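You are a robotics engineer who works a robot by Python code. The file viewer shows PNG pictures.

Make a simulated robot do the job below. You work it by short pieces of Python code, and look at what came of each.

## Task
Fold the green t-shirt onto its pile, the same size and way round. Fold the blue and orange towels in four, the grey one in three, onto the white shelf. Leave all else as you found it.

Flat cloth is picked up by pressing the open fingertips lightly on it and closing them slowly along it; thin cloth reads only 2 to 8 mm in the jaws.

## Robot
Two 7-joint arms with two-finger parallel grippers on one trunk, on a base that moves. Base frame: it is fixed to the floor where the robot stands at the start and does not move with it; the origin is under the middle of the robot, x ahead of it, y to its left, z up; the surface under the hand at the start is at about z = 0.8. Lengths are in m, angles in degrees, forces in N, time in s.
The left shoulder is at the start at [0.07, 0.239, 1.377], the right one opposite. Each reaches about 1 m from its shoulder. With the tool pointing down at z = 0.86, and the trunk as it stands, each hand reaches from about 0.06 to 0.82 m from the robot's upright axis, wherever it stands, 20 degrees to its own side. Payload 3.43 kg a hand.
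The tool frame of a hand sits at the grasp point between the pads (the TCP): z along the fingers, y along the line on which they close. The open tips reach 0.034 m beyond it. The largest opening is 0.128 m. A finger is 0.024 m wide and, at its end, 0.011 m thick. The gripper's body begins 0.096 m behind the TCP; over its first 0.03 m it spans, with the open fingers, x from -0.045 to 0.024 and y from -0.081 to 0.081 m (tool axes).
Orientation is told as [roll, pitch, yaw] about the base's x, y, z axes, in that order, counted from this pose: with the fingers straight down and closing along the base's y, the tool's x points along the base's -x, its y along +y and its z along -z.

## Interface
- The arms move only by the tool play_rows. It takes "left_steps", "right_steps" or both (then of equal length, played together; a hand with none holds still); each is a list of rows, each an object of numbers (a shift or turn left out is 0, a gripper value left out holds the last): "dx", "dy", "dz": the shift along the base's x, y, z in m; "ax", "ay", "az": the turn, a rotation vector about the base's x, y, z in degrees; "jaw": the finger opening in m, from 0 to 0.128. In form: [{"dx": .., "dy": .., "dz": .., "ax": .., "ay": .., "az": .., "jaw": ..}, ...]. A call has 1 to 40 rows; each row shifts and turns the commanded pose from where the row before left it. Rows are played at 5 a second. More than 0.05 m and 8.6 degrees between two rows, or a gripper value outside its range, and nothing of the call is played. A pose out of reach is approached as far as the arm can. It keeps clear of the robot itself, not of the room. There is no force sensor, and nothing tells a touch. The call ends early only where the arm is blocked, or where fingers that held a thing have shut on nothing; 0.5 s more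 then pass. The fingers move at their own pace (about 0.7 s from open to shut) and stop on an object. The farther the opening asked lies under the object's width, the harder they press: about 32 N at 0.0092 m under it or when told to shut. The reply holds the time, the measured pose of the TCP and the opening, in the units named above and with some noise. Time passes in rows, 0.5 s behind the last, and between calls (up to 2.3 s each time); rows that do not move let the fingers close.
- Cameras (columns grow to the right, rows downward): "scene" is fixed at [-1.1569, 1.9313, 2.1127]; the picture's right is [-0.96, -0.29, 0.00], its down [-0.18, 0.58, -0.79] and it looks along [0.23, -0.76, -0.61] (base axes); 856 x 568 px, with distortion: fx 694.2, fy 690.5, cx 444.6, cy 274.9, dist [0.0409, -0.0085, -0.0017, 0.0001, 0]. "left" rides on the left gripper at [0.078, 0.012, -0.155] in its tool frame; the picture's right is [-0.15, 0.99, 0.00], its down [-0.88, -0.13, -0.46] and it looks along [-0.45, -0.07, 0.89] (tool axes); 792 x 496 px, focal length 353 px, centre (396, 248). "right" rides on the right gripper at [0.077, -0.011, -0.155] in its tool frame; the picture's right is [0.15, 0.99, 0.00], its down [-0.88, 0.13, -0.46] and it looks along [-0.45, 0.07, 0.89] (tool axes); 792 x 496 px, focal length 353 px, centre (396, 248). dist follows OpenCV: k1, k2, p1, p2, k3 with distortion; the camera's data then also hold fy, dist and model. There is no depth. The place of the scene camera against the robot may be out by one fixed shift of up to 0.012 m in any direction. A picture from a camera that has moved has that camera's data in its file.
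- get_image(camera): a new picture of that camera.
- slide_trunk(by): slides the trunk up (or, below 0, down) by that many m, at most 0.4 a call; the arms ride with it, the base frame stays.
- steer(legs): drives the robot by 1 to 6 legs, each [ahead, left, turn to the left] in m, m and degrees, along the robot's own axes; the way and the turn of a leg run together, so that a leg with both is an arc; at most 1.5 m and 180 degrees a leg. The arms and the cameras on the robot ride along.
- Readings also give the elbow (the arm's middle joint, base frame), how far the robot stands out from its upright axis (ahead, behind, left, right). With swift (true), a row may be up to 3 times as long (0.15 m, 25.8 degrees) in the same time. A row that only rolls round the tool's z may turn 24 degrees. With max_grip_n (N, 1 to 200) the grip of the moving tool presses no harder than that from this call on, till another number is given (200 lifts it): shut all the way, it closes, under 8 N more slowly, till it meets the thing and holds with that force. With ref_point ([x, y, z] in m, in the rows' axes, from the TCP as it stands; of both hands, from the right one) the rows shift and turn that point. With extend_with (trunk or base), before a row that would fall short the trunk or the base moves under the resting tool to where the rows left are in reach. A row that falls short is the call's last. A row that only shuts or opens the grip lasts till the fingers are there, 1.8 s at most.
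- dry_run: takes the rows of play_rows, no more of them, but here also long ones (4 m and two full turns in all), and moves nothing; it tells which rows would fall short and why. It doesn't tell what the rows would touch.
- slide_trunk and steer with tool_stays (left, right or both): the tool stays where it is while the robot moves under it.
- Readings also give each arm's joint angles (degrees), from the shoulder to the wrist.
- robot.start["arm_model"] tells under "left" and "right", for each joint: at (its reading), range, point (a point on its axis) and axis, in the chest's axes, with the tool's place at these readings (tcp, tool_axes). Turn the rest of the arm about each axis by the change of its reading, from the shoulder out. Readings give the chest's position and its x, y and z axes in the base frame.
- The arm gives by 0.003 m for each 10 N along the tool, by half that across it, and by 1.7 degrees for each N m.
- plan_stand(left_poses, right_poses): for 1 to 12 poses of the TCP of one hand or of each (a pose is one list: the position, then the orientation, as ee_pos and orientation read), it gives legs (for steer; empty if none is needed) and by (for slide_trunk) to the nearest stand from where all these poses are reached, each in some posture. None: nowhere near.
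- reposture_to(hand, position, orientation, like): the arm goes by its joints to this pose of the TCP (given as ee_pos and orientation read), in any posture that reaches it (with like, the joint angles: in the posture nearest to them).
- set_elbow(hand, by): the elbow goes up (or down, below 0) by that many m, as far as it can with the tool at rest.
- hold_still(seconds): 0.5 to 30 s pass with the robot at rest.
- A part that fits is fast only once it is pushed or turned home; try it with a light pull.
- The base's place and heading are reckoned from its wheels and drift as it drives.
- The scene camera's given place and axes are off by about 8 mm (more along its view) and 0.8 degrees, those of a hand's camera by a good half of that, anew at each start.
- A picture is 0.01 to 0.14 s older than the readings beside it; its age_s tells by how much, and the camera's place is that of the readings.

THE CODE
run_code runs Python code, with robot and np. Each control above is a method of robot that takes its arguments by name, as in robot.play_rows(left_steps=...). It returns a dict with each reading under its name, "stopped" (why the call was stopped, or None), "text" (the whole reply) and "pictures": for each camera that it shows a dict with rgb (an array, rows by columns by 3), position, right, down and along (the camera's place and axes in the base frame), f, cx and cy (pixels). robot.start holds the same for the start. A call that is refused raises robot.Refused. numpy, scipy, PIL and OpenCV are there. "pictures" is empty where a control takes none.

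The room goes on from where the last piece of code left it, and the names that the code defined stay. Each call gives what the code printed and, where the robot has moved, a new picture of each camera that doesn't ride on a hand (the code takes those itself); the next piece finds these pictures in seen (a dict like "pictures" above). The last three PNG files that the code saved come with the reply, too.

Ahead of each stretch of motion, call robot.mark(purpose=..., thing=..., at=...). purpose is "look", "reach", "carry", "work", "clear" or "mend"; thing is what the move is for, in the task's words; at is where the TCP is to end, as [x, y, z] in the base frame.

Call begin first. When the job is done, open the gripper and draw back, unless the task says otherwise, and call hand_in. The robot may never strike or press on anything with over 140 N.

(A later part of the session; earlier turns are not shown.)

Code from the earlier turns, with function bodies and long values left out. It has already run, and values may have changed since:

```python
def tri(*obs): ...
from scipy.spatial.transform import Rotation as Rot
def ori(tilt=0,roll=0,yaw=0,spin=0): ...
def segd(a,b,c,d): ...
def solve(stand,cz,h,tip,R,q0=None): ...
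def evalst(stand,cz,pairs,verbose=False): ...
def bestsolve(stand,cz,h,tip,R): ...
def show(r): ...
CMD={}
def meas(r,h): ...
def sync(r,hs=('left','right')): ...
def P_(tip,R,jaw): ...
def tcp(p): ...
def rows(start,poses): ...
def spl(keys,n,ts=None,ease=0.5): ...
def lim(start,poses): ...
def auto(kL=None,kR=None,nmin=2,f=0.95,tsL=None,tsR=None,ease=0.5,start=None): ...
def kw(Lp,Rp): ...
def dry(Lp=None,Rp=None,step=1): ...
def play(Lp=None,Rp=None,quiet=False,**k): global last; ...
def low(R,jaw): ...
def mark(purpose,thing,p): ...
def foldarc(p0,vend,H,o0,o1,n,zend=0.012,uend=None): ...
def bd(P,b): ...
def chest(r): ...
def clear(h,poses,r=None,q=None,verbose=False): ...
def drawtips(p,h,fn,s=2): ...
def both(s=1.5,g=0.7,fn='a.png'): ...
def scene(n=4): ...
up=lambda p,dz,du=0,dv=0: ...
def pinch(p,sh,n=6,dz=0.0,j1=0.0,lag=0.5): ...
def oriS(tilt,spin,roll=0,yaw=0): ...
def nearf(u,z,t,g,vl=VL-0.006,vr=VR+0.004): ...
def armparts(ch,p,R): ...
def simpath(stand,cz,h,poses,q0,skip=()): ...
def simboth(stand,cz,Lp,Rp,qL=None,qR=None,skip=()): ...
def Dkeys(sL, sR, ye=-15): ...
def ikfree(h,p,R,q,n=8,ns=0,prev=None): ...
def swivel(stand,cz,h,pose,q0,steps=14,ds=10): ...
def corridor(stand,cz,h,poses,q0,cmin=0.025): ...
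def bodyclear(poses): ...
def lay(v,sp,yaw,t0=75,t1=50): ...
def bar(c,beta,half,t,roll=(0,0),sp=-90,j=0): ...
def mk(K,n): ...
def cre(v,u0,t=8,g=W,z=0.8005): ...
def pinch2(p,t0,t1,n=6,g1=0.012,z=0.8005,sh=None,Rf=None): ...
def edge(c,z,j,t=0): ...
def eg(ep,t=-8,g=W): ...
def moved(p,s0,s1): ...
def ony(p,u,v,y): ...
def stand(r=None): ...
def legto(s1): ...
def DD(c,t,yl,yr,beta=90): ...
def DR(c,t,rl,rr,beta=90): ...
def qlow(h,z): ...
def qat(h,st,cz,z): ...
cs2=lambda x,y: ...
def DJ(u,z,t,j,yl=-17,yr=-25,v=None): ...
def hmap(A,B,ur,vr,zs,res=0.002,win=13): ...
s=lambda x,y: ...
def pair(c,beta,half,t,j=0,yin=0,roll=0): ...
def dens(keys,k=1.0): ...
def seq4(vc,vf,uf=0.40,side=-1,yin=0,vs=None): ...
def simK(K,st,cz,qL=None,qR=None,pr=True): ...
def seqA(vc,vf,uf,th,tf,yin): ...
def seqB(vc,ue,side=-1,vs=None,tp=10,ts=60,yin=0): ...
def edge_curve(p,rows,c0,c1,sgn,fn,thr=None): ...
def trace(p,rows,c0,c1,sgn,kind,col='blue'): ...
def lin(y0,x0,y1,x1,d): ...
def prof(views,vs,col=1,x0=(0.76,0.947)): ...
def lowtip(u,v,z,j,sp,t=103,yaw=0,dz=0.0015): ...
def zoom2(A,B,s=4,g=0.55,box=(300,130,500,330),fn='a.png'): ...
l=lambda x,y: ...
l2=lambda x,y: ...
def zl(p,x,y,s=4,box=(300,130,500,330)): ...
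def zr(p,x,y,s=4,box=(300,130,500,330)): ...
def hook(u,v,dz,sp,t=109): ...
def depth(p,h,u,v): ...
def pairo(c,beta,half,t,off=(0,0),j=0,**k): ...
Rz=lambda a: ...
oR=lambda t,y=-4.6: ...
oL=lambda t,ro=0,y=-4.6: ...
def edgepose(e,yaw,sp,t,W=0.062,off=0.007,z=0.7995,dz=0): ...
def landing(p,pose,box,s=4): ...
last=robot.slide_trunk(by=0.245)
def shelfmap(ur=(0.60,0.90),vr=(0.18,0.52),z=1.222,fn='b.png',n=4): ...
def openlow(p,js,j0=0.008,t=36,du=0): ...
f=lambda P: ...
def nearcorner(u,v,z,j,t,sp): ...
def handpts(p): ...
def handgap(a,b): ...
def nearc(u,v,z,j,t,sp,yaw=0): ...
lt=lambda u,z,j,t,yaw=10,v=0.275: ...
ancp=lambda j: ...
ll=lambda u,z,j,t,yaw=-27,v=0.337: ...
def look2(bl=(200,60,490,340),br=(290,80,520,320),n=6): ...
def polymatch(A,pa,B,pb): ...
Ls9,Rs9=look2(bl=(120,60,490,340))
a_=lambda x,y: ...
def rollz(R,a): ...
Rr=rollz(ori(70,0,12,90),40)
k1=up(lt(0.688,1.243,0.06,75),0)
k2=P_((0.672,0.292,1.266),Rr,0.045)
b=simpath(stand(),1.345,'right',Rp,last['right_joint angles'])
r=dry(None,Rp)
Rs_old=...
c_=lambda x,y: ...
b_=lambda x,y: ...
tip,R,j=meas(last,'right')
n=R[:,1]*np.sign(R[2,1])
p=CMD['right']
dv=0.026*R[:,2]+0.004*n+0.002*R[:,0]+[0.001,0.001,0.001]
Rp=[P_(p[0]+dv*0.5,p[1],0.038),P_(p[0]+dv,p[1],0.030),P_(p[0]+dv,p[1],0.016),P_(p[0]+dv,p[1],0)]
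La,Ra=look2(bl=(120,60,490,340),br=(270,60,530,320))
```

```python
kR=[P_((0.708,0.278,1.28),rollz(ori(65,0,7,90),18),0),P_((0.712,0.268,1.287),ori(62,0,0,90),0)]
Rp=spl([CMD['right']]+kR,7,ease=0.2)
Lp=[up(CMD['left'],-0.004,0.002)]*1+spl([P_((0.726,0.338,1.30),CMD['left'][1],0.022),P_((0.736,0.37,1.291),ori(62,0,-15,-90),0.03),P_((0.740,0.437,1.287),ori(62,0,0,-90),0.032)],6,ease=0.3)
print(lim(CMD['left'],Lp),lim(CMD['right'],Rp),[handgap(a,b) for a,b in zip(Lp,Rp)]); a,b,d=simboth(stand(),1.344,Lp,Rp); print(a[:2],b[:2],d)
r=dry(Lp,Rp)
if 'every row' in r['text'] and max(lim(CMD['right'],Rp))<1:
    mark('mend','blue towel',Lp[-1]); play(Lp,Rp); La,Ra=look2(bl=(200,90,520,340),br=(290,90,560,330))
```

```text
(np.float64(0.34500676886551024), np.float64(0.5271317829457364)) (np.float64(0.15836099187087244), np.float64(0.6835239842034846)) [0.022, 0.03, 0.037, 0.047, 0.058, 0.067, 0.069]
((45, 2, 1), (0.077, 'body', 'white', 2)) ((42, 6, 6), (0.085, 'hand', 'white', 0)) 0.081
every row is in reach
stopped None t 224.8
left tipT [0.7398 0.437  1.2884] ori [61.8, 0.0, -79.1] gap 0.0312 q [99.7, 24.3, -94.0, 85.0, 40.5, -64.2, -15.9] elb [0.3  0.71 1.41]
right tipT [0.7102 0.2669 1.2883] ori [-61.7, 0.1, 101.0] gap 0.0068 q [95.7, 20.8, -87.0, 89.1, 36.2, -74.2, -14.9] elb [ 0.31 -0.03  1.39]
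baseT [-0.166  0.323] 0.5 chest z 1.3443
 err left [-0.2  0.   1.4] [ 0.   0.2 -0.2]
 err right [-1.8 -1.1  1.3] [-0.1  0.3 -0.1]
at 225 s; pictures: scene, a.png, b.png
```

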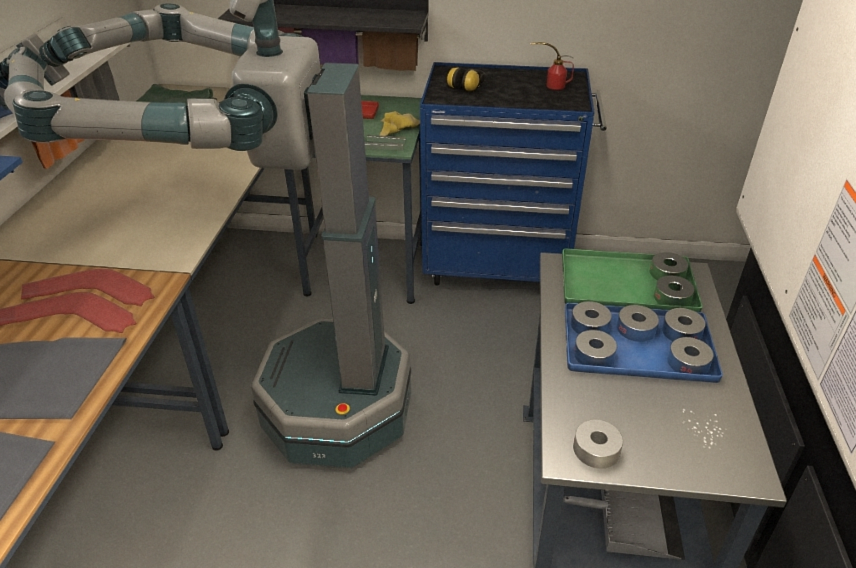

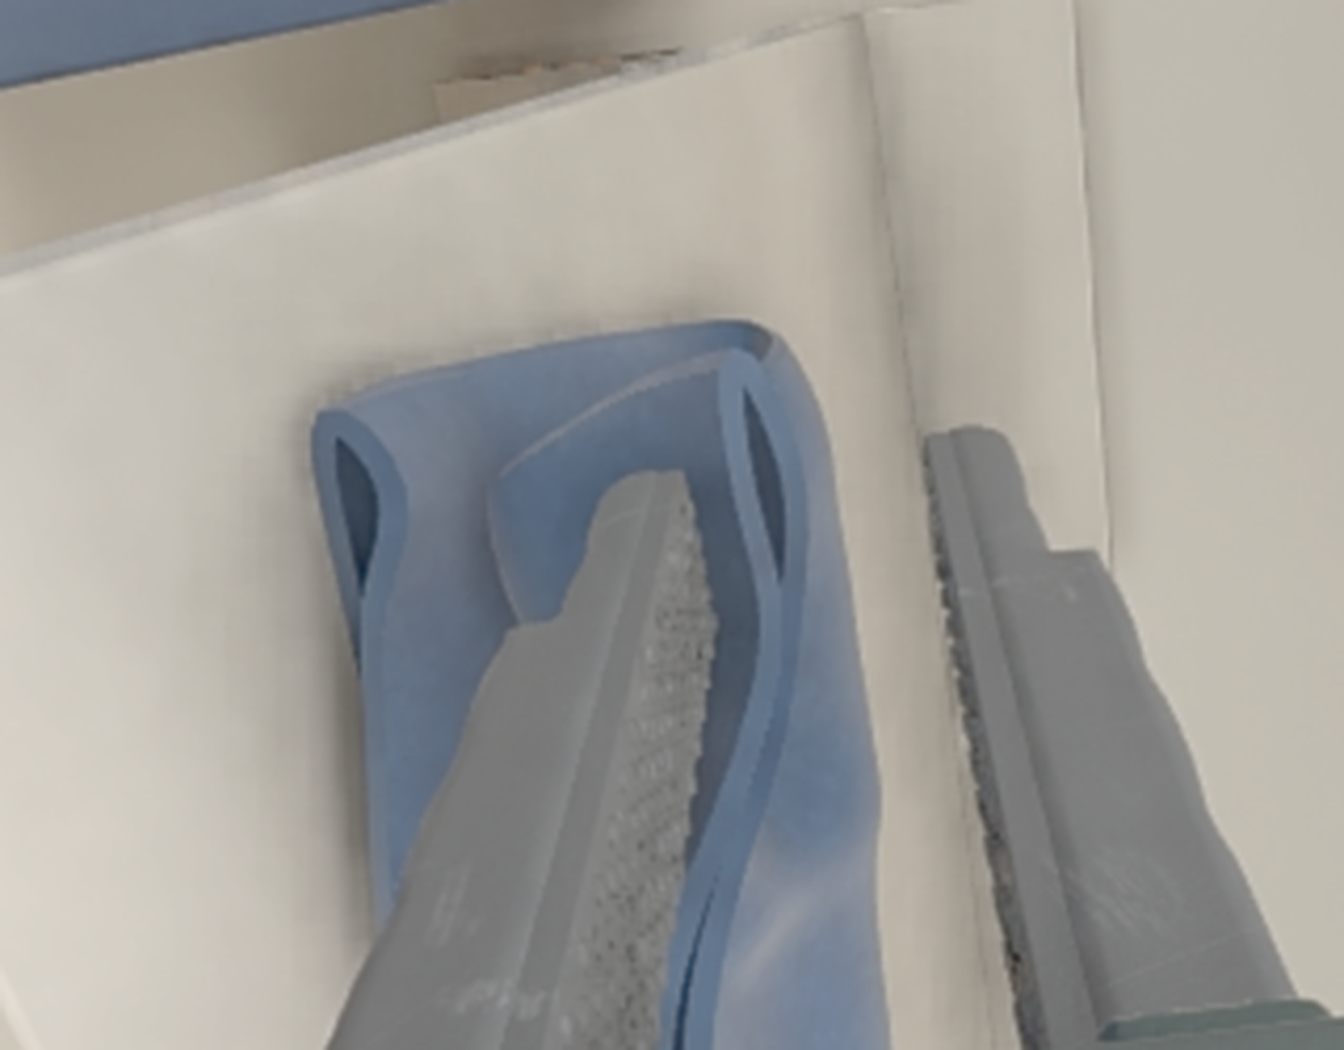

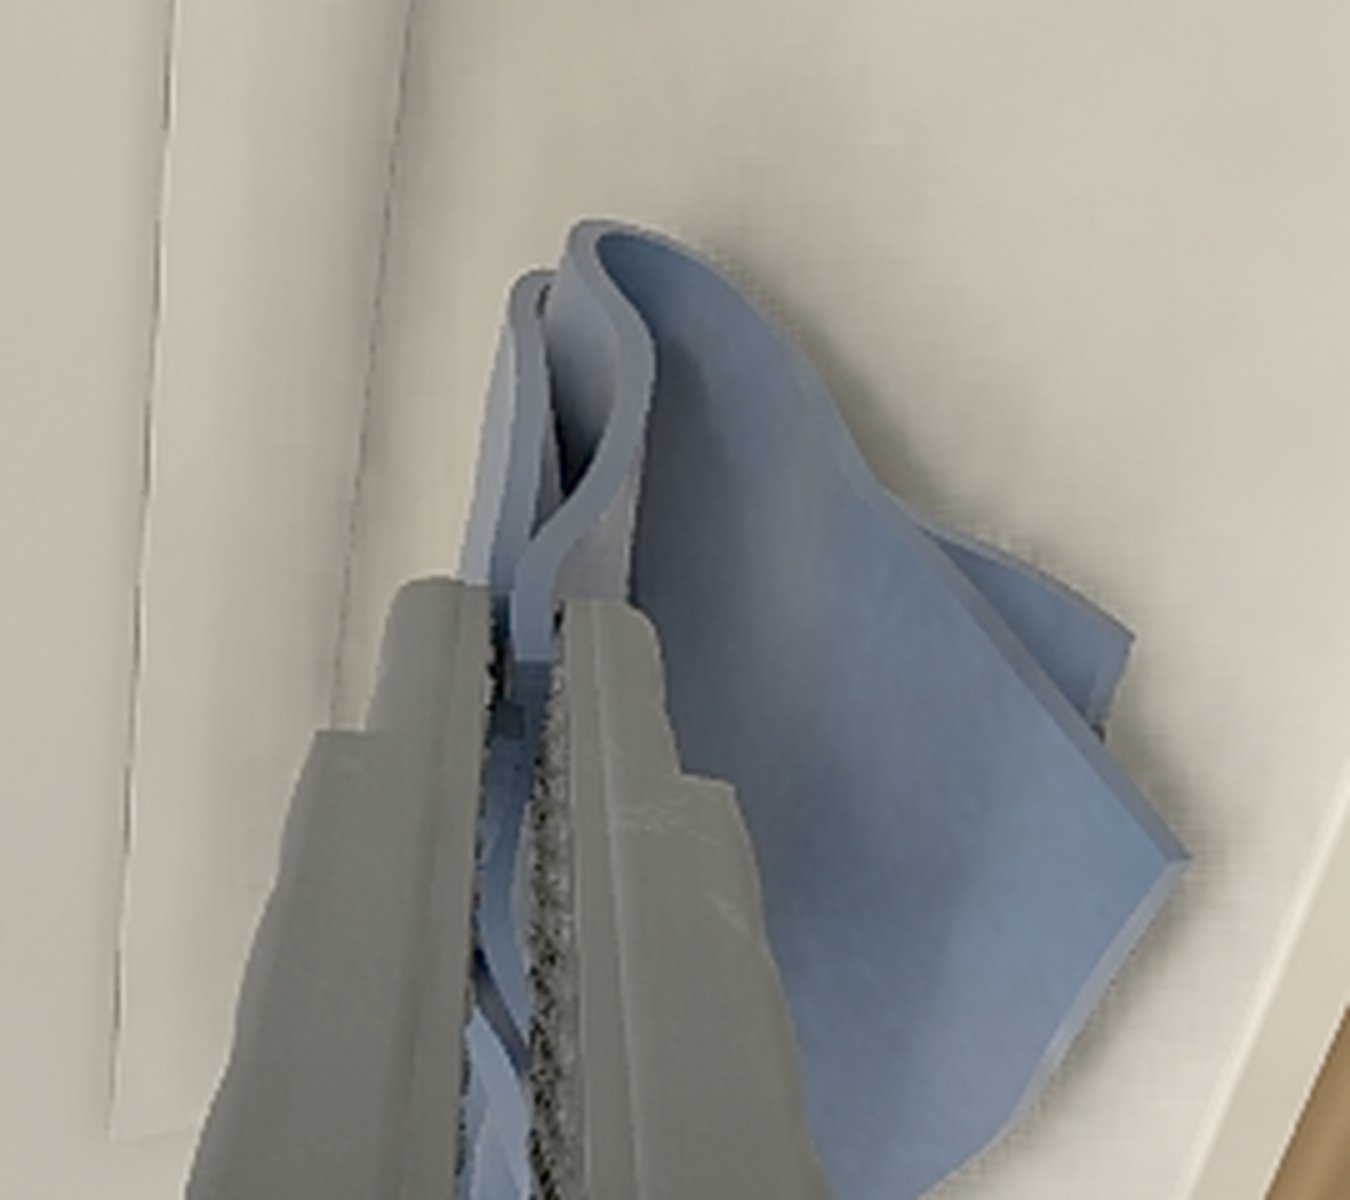

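```python
La0=La
p=lowtip(0.7325,0.437,1.277,0.036,-90,48,0,dz=-0.0015); Lp=spl([CMD['left'],p],2,ease=0); play(Lp); La,Ra=look2(bl=(200,90,520,340),br=(290,90,560,330))
```

```text
stopped None t 225.8
left tipT [0.744  0.4368 1.2904] ori [47.8, -0.2, -79.1] gap 0.0362 q [102.4, 19.8, -91.4, 71.7, 60.9, -67.4, -32.0] elb [0.3  0.68 1.43]
right tipT [0.7108 0.2672 1.2879] ori [-61.7, 0.1, 101.0] gap 0.0068 q [95.6, 20.7, -87.0, 89.0, 36.2, -74.1, -14.9] elb [ 0.31 -0.03  1.39]
baseT [-0.166  0.323] 0.5 chest z 1.3442
 err left [-0.6 -0.2  1.5] [-0.2  0.2 -0.2]
 err right [-1.2 -0.8  0.9] [-0.1  0.3 -0.1]
at 226 s; pictures: scene, a.png, b.png
```

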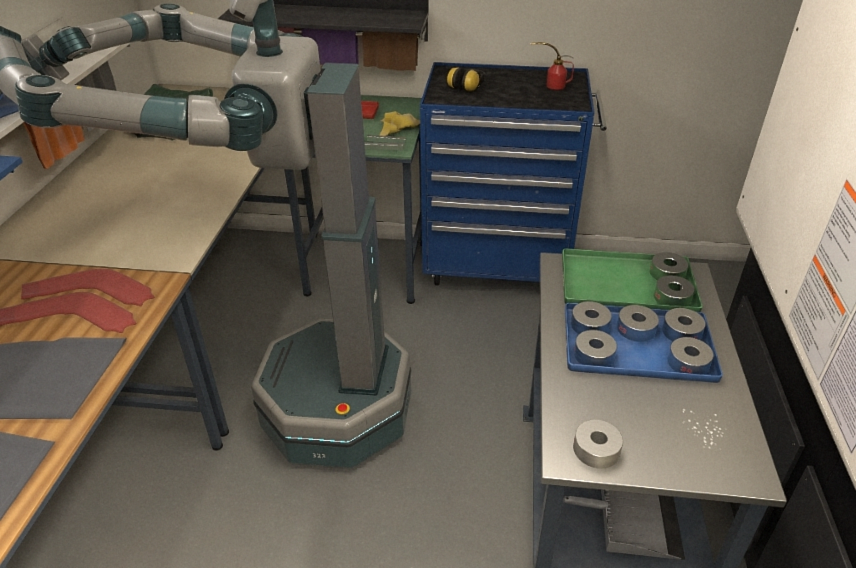

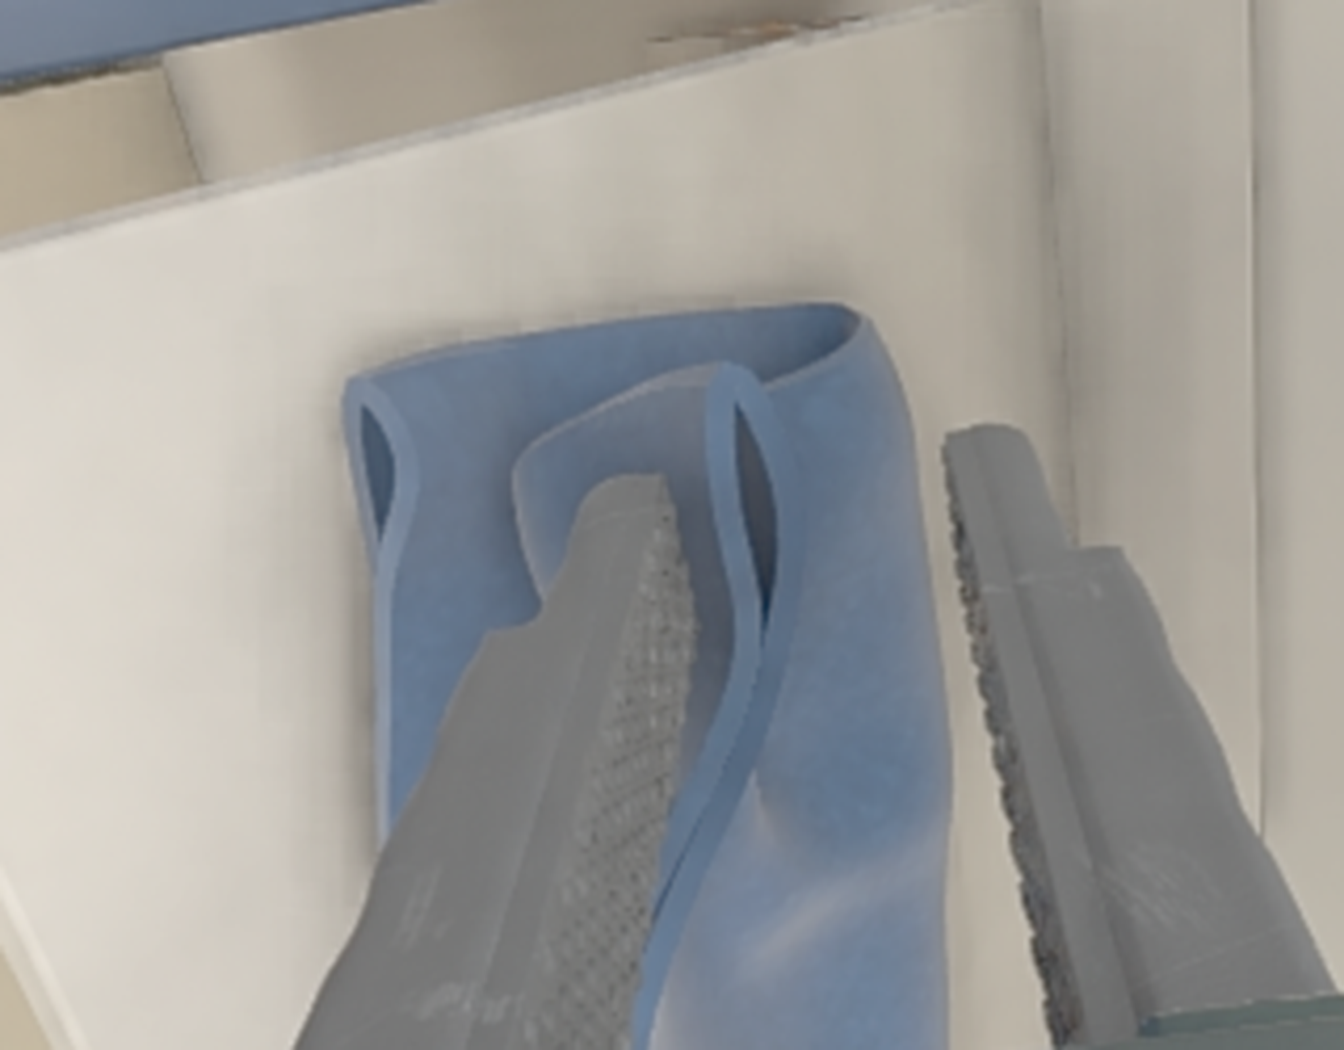

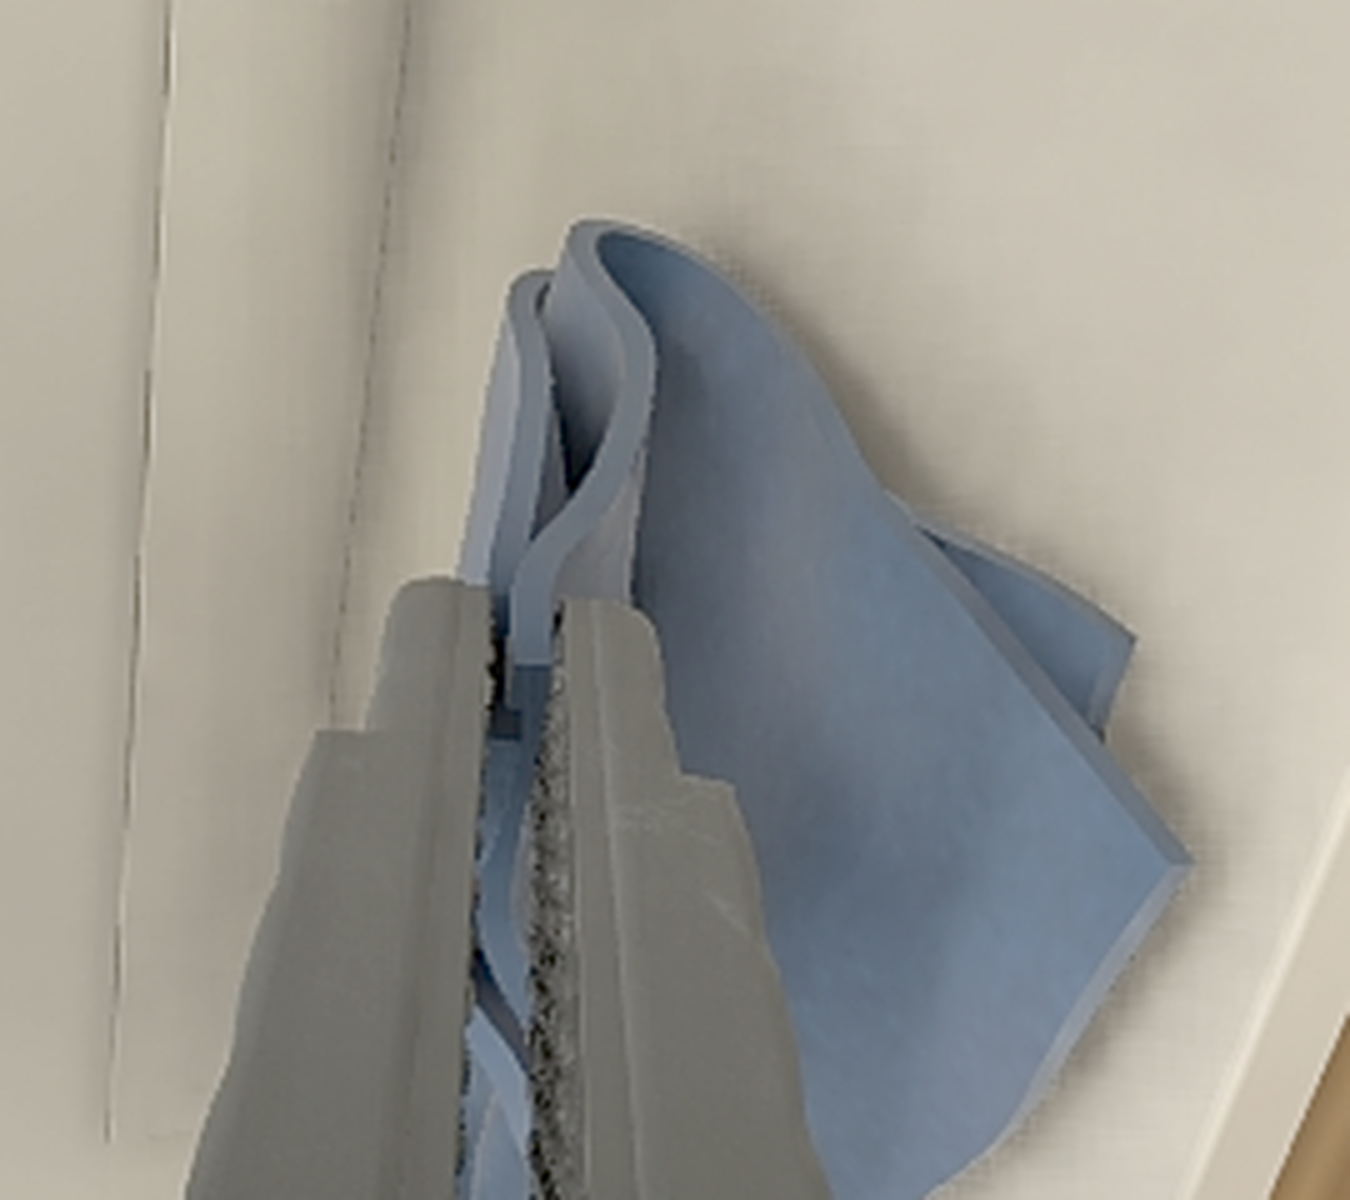

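```python
a0=lambda x,y:(La0,200+(x+.5)/4.2-.5,90+(y+.5)/4.2-.5); a1=lambda x,y:(La,200+(x+.5)/4.2-.5,90+(y+.5)/4.2-.5)
tip,R,j=meas(last,'left'); n=R[:,1]*np.sign(R[2,1])
for nm,P in (('corner',tri(a0(742,362),a1(730,378))),('slit end',tri(a0(778,582),a1(766,625))),('crease',tri(a0(500,478),a1(520,458))),('lower corner',tri(a0(330,412),a1(358,380))),('fold',tri(a0(772,340),a1(865,325)))):
    d=P[0]-tip; print(nm,P,'tool x,n,z',round(d@R[:,0],4),round(d@n,4),round(d@R[:,2],4))
```

```text
corner (array([0.7436, 0.4574, 1.2782]), [0.0009, 0.0009]) tool x,n,z 0.0206 -0.0092 0.0078
slit end (array([0.739 , 0.4246, 1.2811]), [0.0029, 0.0029]) tool x,n,z -0.0122 -0.0102 0.0026
crease (array([0.7335, 0.4438, 1.239 ]), [0.0002, 0.0002]) tool x,n,z 0.0071 -0.0451 0.0267
lower corner (array([0.7183, 0.4595, 1.2255]), [0.0001, 0.0001]) tool x,n,z 0.0228 -0.0653 0.0244
fold (array([0.8159, 0.4395, 1.2378]), [0.0004, 0.0004]) tool x,n,z 0.0031 0.0094 0.0886
at 226 s; pictures: none, as the robot has not moved
```

```python
lq=lambda u,z,j,t:lowtip(u,0.434,z,j,-90,t,0,dz=-0.0015)
Lp=[lq(0.728,1.268,0.04,41),lq(0.726,1.254,0.04,35),lq(0.726,1.252,0.026,35),lq(0.726,1.253,0.014,35)]; Lp.append(P_(lq(0.726,1.253,0.007,35)[0],Lp[-1][1],0))
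r=dry(Lp)
if 'every row' in r['text']:
    play(Lp); La,Ra=look2(bl=(200,90,520,340),br=(290,90,560,330))
```

```text
every row is in reach
stopped None t 228.2
left tipT [0.7277 0.4332 1.2553] ori [34.9, 0.2, -79.0] gap 0.0062 q [101.8, 15.8, -90.6, 62.1, 73.0, -73.6, -41.6] elb [0.31 0.65 1.43]
right tipT [0.7107 0.267  1.288 ] ori [-61.7, 0.1, 101.0] gap 0.0068 q [95.6, 20.8, -87.0, 89.0, 36.2, -74.1, -14.9] elb [ 0.31 -0.03  1.39]
baseT [-0.166  0.323] 0.5 chest z 1.3447
 err left [-1.2 -0.8  1.8] [ 0.2  0.1 -0.1]
 err right [-1.3 -1.   1. ] [-0.1  0.3 -0.1]
at 228 s; pictures: scene, a.png, b.png
```

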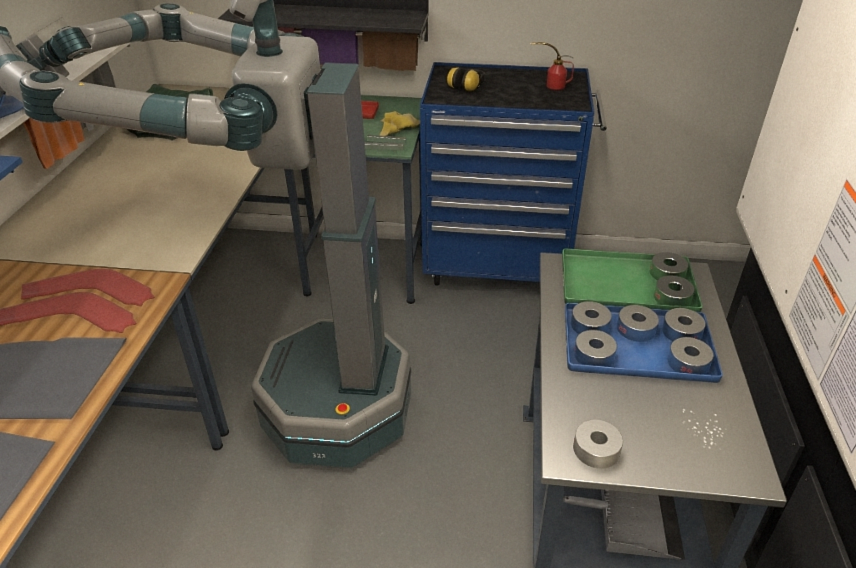

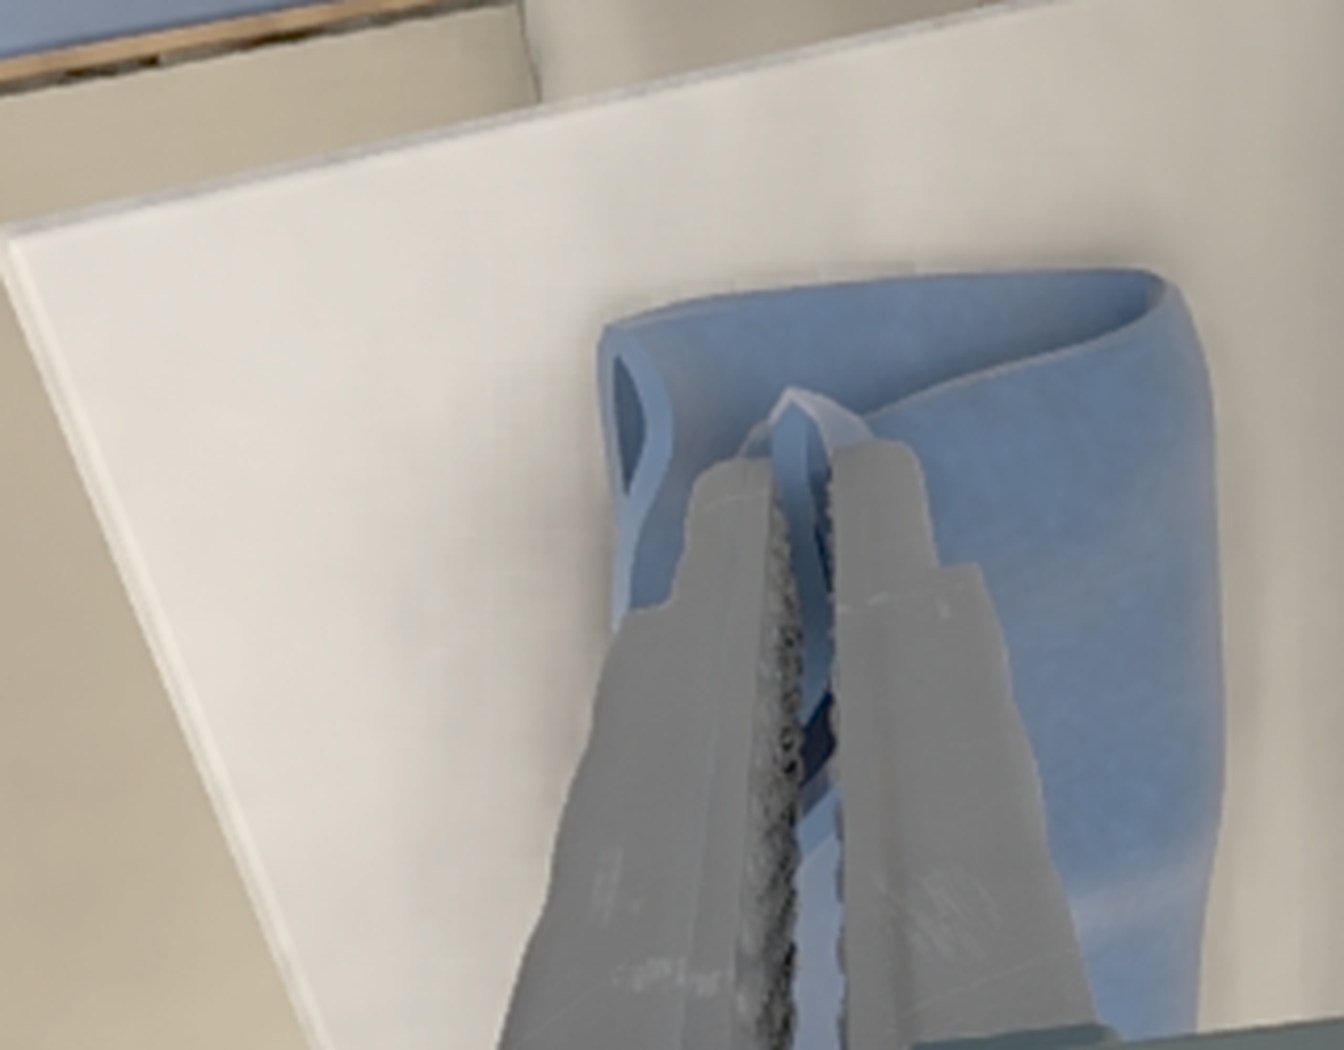

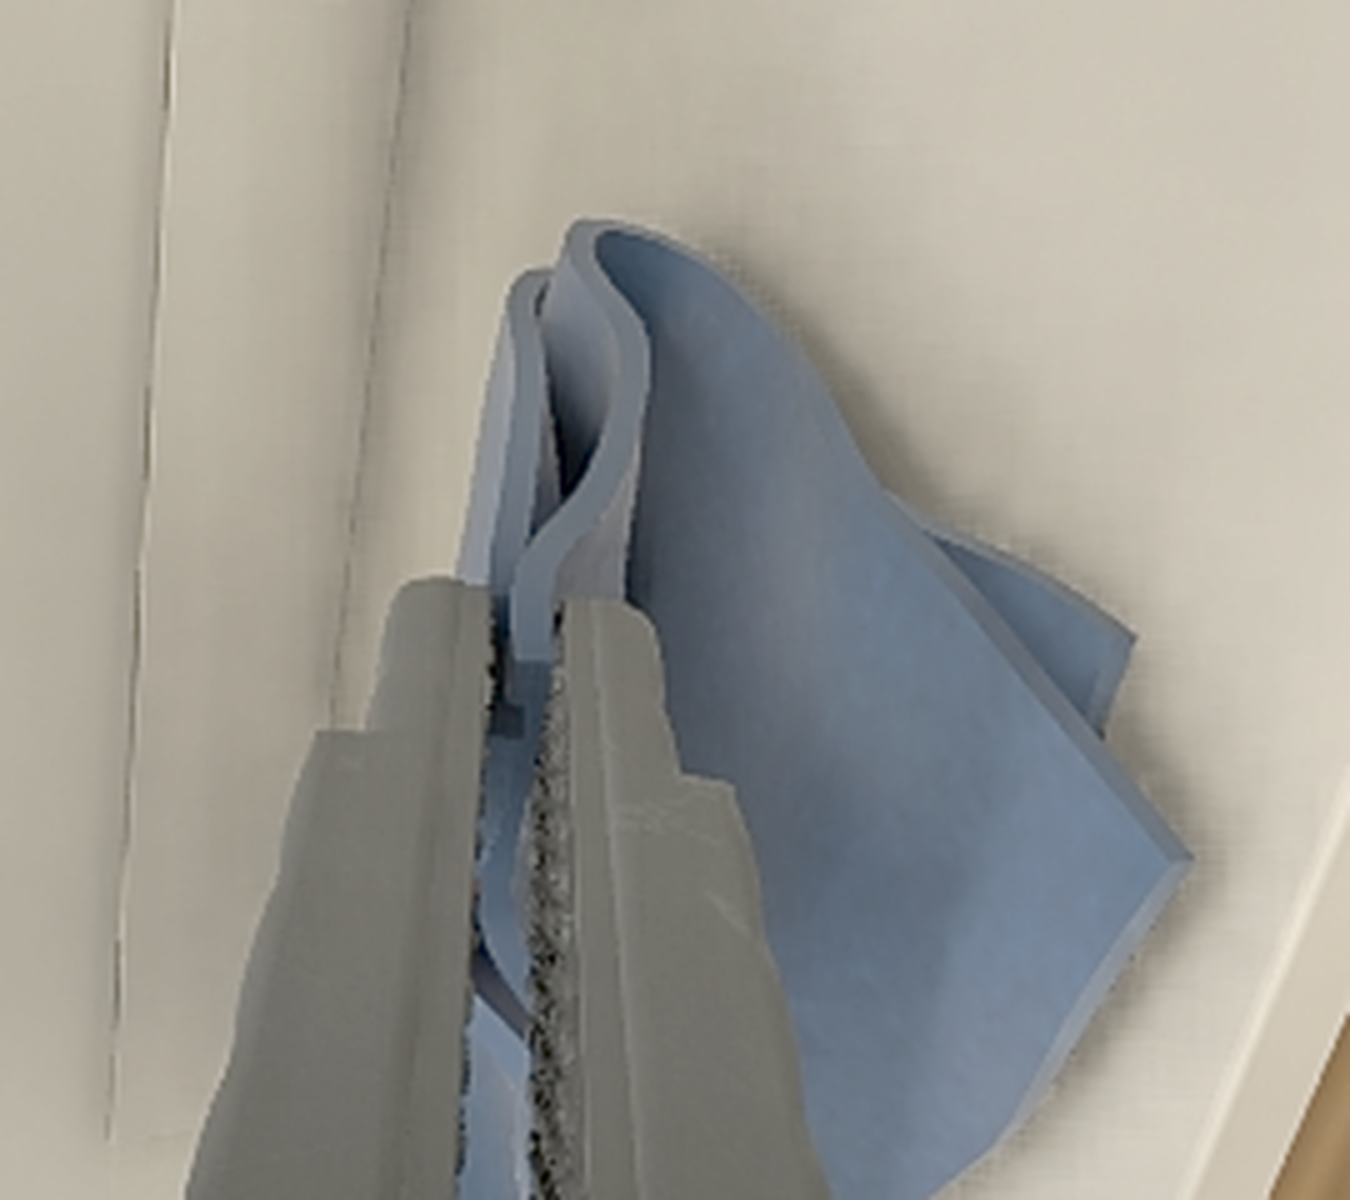

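```python
hs=0.086; vs=0.345
ks=[pair((u,vs,z),90,hs,t) for u,z,t in((0.735,1.35,52),(0.70,1.44,52),(0.635,1.47,52),(0.595,1.42,52),(0.605,1.345,53))]
ts=[0,2,4,5.5,7,8.7]
Lp,Rp=auto([k[0] for k in ks],[k[1] for k in ks],nmin=13,ease=0.3,tsL=ts,tsR=ts)
print(np.round([np.linalg.norm(a[0]-b[0]) for a,b in zip(Lp,Rp)],3))
a,b,d=simboth(stand(),1.344,Lp,Rp); print(len(Lp),a[:2],b[:2],d); r=dry(Lp,Rp)
if 'every row' in r['text']:
    mark('mend','blue towel',Lp[-1]); play(Lp,Rp); Lc,Rc=both(); zoom2(Lc,Rc,box=(200,110,480,370),s=2.8,fn='b.png')
```

```text
[0.17  0.171 0.172 0.172 0.172 0.172 0.172 0.172 0.172 0.172 0.172 0.172
 0.172]
13 ((29, 6, 8), (0.117, 'body', 'white', 0)) ((24, 6, 9), (0.108, 'body', 'white', 0)) 0.169
every row is in reach
stopped None t 232.3
left tipT [0.6048 0.4308 1.3471] ori [53.0, 0.2, -78.8] gap 0.006 q [110.6, 29.0, -91.9, 104.1, 57.6, -80.5, -11.8] elb [0.27 0.75 1.48]
right tipT [0.604  0.2582 1.3458] ori [-52.6, 0.1, 101.1] gap 0.0068 q [103.9, 24.7, -82.6, 102.3, 53.5, -88.3, -14.0] elb [ 0.29 -0.06  1.45]
baseT [-0.166  0.323] 0.5 chest z 1.3445
 err left [-0.2 -0.2  2.1] [0.2 0.  0.1]
 err right [-1.  -0.8  0.8] [-0.1  0.4 -0. ]
at 233 s; pictures: scene, a.png, b.png
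```

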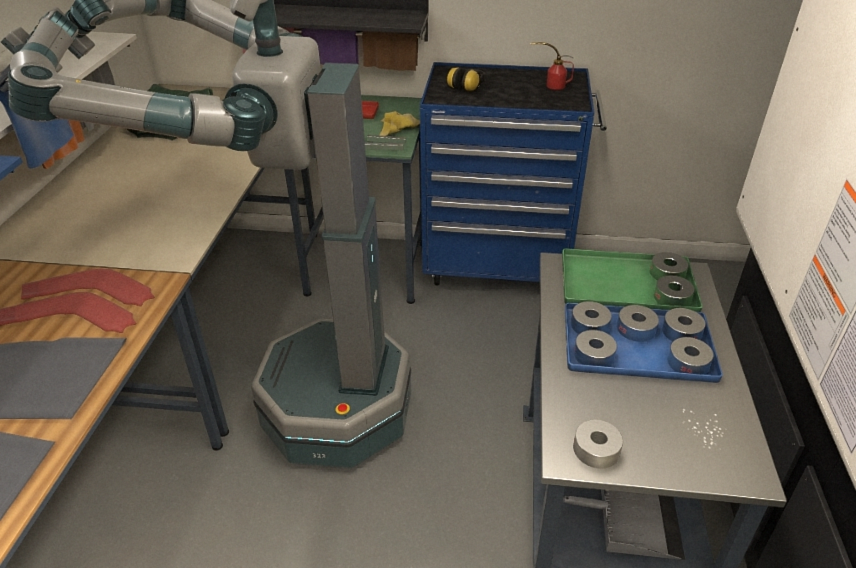

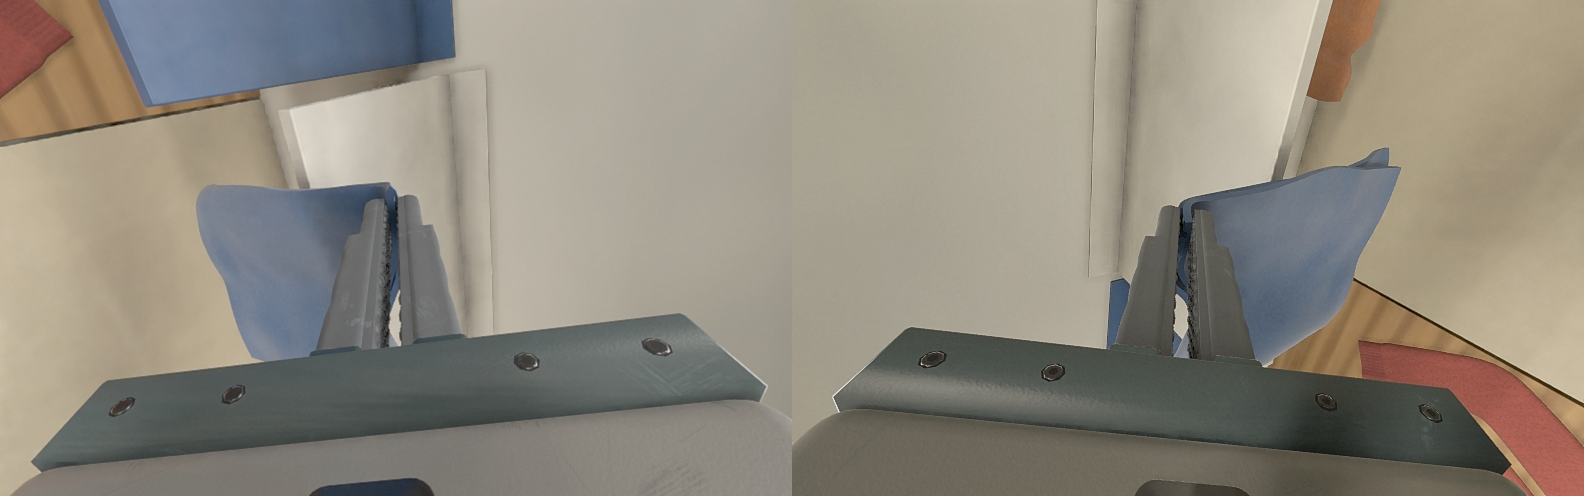

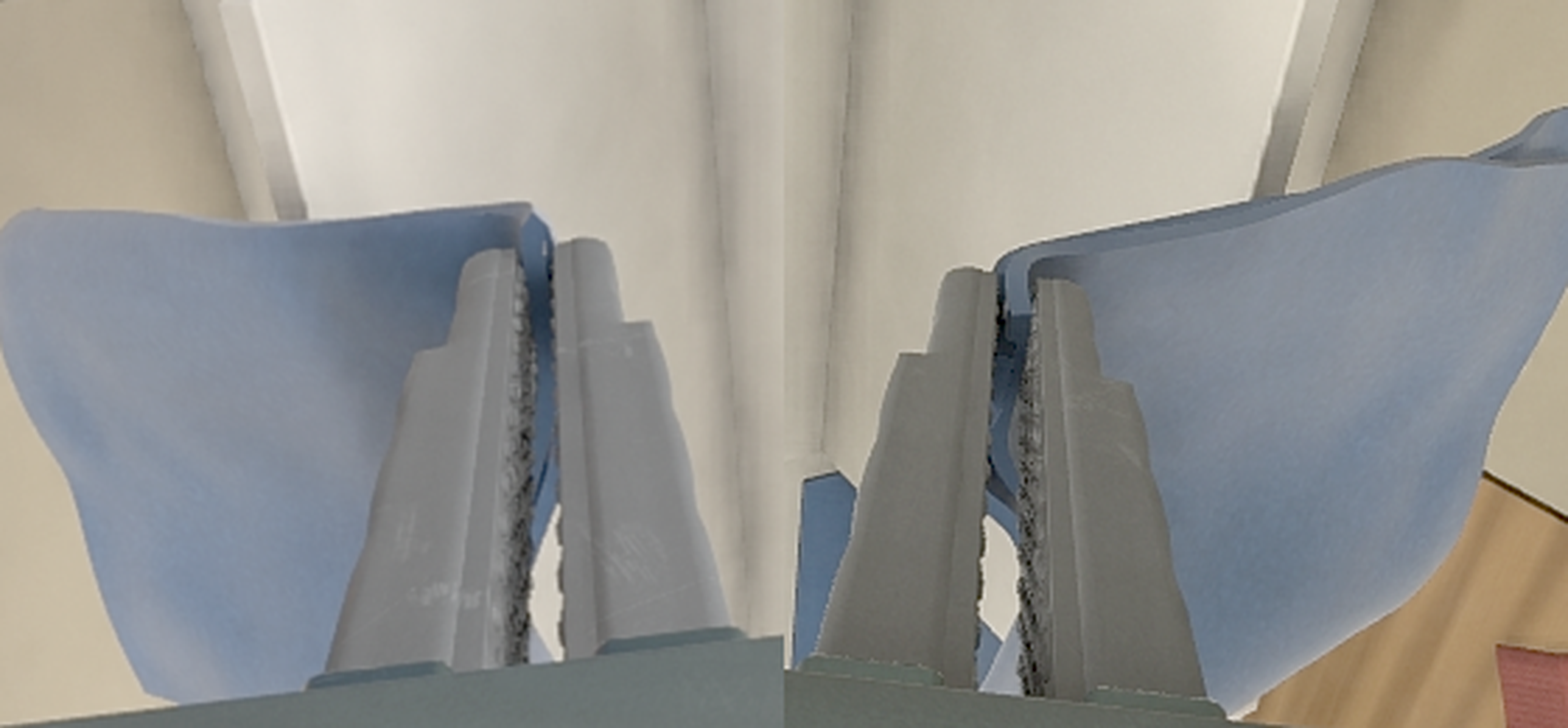

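```python
hs=0.089
ks=[pair((0.645,vs,1.31),90,hs,55),pair((0.73,vs,1.295),90,hs,58),pairo((0.838,vs,1.325),90,hs,60,(-0.004,0.004))]
Lp,Rp=auto([k[0] for k in ks],[k[1] for k in ks],nmin=10,ease=0.4)
a,b,d=simboth(stand(),1.344,Lp,Rp); print(len(Lp),a[:2],b[:2],d); r=dry(Lp,Rp)
if 'every row' in r['text']:
    mark('work','blue towel',Lp[-1]); play(Lp,Rp); Ls,Rs_=shelfmap()
```

```text
10 ((24, 4, 9), (0.081, 'body', 'white', 6)) ((17, 4, 9), (0.08, 'body', 'white', 6)) 0.175
every row is in reach
stopped None t 236.3
left tipT [0.8337 0.4337 1.3268] ori [60.0, 0.0, -78.9] gap 0.006 q [101.1, 12.6, -92.7, 53.8, 53.4, -53.3, -35.5] elb [0.32 0.63 1.42]
right tipT [0.8414 0.2547 1.3259] ori [-59.9, -0.1, 101.1] gap 0.0068 q [97.5, 7.9, -83.7, 48.1, 47.6, -56.3, -39.2] elb [0.33 0.06 1.4 ]
baseT [-0.166  0.323] 0.5 chest z 1.3446
 err left [-0.3 -0.3  1.8] [ 0. -0. -0.]
 err right [-0.6 -1.3  0.9] [0.1 0.1 0. ]
at 236 s; pictures: scene, a.png, b.png
```

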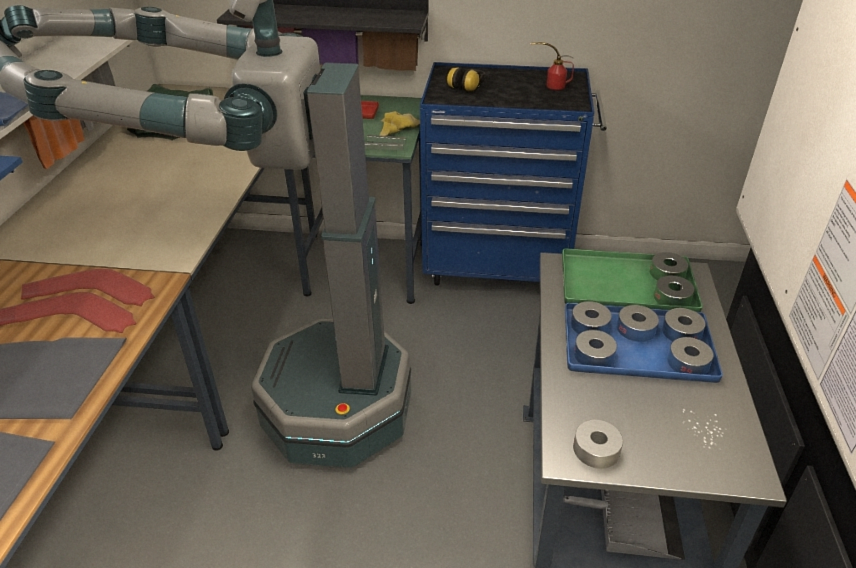

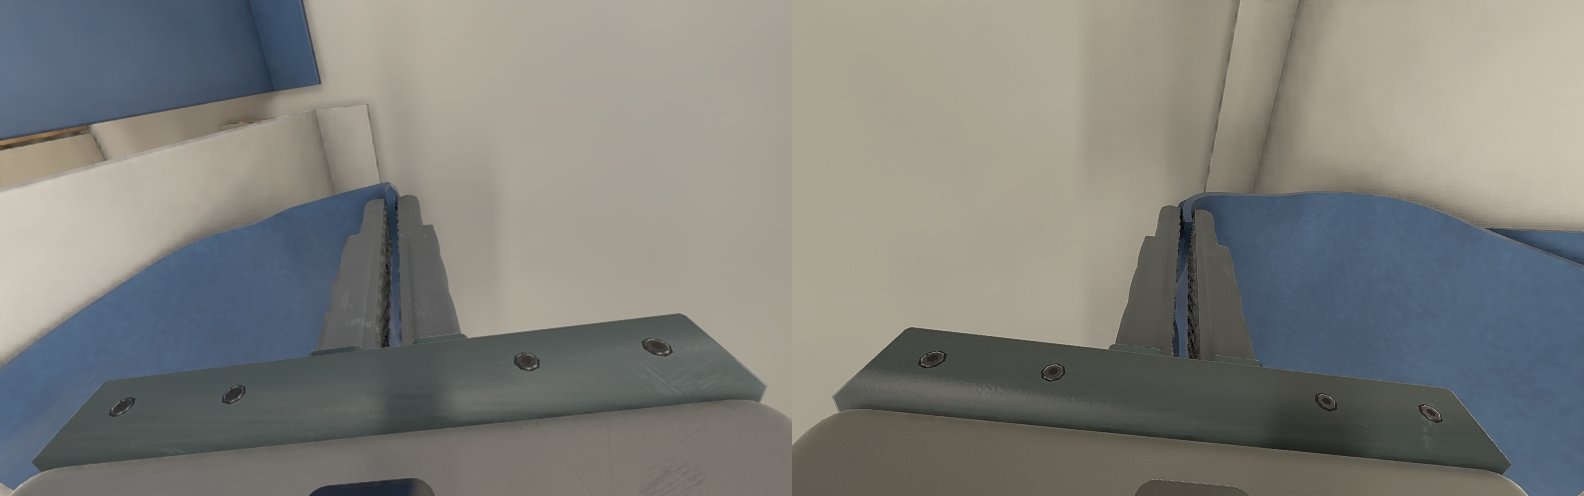

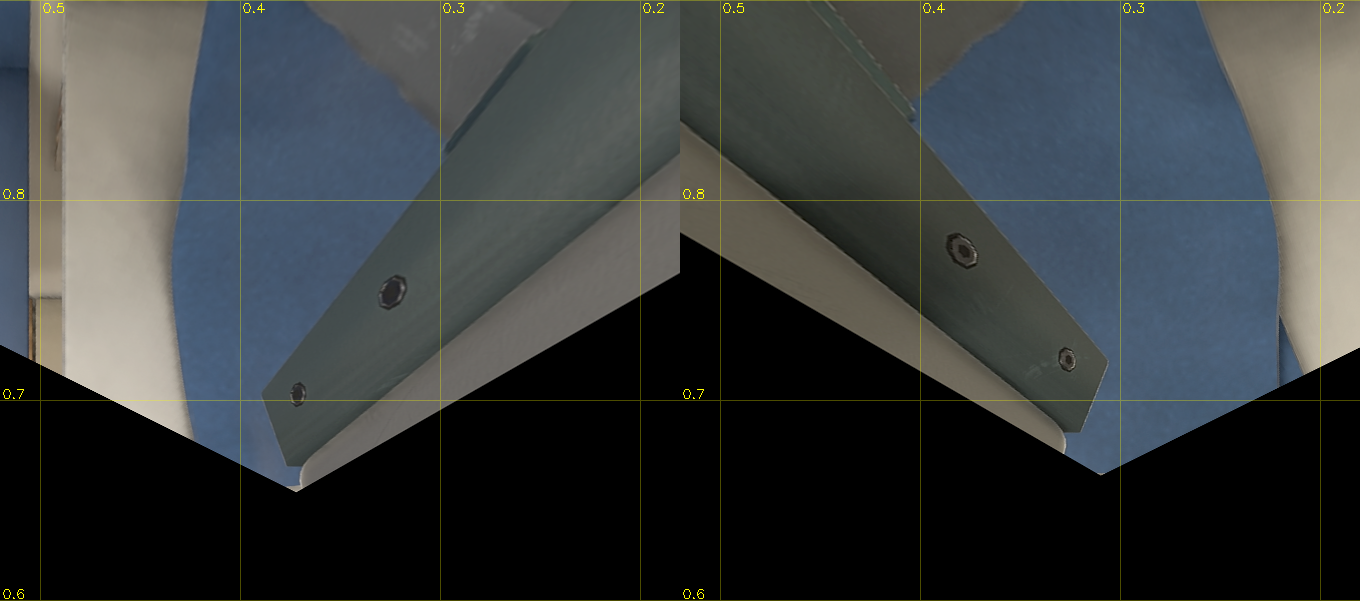

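```python
ks=[pairo((0.836,0.335,1.367),90,hs,58,(-0.002,0.002)),pair((0.80,0.326,1.345),90,hs,52),pair((0.765,0.323,1.32),90,hs,47)]
ts=[0,2.2,4.2,6]
Lp,Rp=auto([k[0] for k in ks],[k[1] for k in ks],nmin=7,ease=0.0,tsL=ts,tsR=ts)
a,b,d=simboth(stand(),1.344,Lp,Rp); print(len(Lp),a[:2],b[:2],d); r=dry(Lp,Rp)
if 'every row' in r['text']:
    mark('work','blue towel',Lp[-1]); play(Lp,Rp); Ls,Rs_=shelfmap(vr=(0.16,0.50))
```

```text
7 ((15, 4, 2), (0.126, 'body', 'white', 0)) ((13, 4, 1), (0.126, 'body', 'white', 0)) 0.178
every row is in reach
stopped None t 238.6
left tipT [0.7642 0.4114 1.3209] ori [47.2, -0.2, -78.9] gap 0.006 q [104.5, 13.7, -91.1, 61.2, 65.0, -67.2, -37.3] elb [0.31 0.64 1.45]
right tipT [0.7637 0.2326 1.3209] ori [-47.0, 0.3, 101.1] gap 0.0066 q [100.3, 14.8, -81.9, 62.2, 58.4, -72.4, -40.1] elb [0.32 0.01 1.43]
baseT [-0.166  0.323] 0.5 chest z 1.3449
 err left [-0.8 -0.6  0.9] [-0.2 -0.2  0. ]
 err right [-1.3 -1.4  0.9] [-0.3 -0.   0. ]
at 239 s; pictures: scene, a.png, b.png
```

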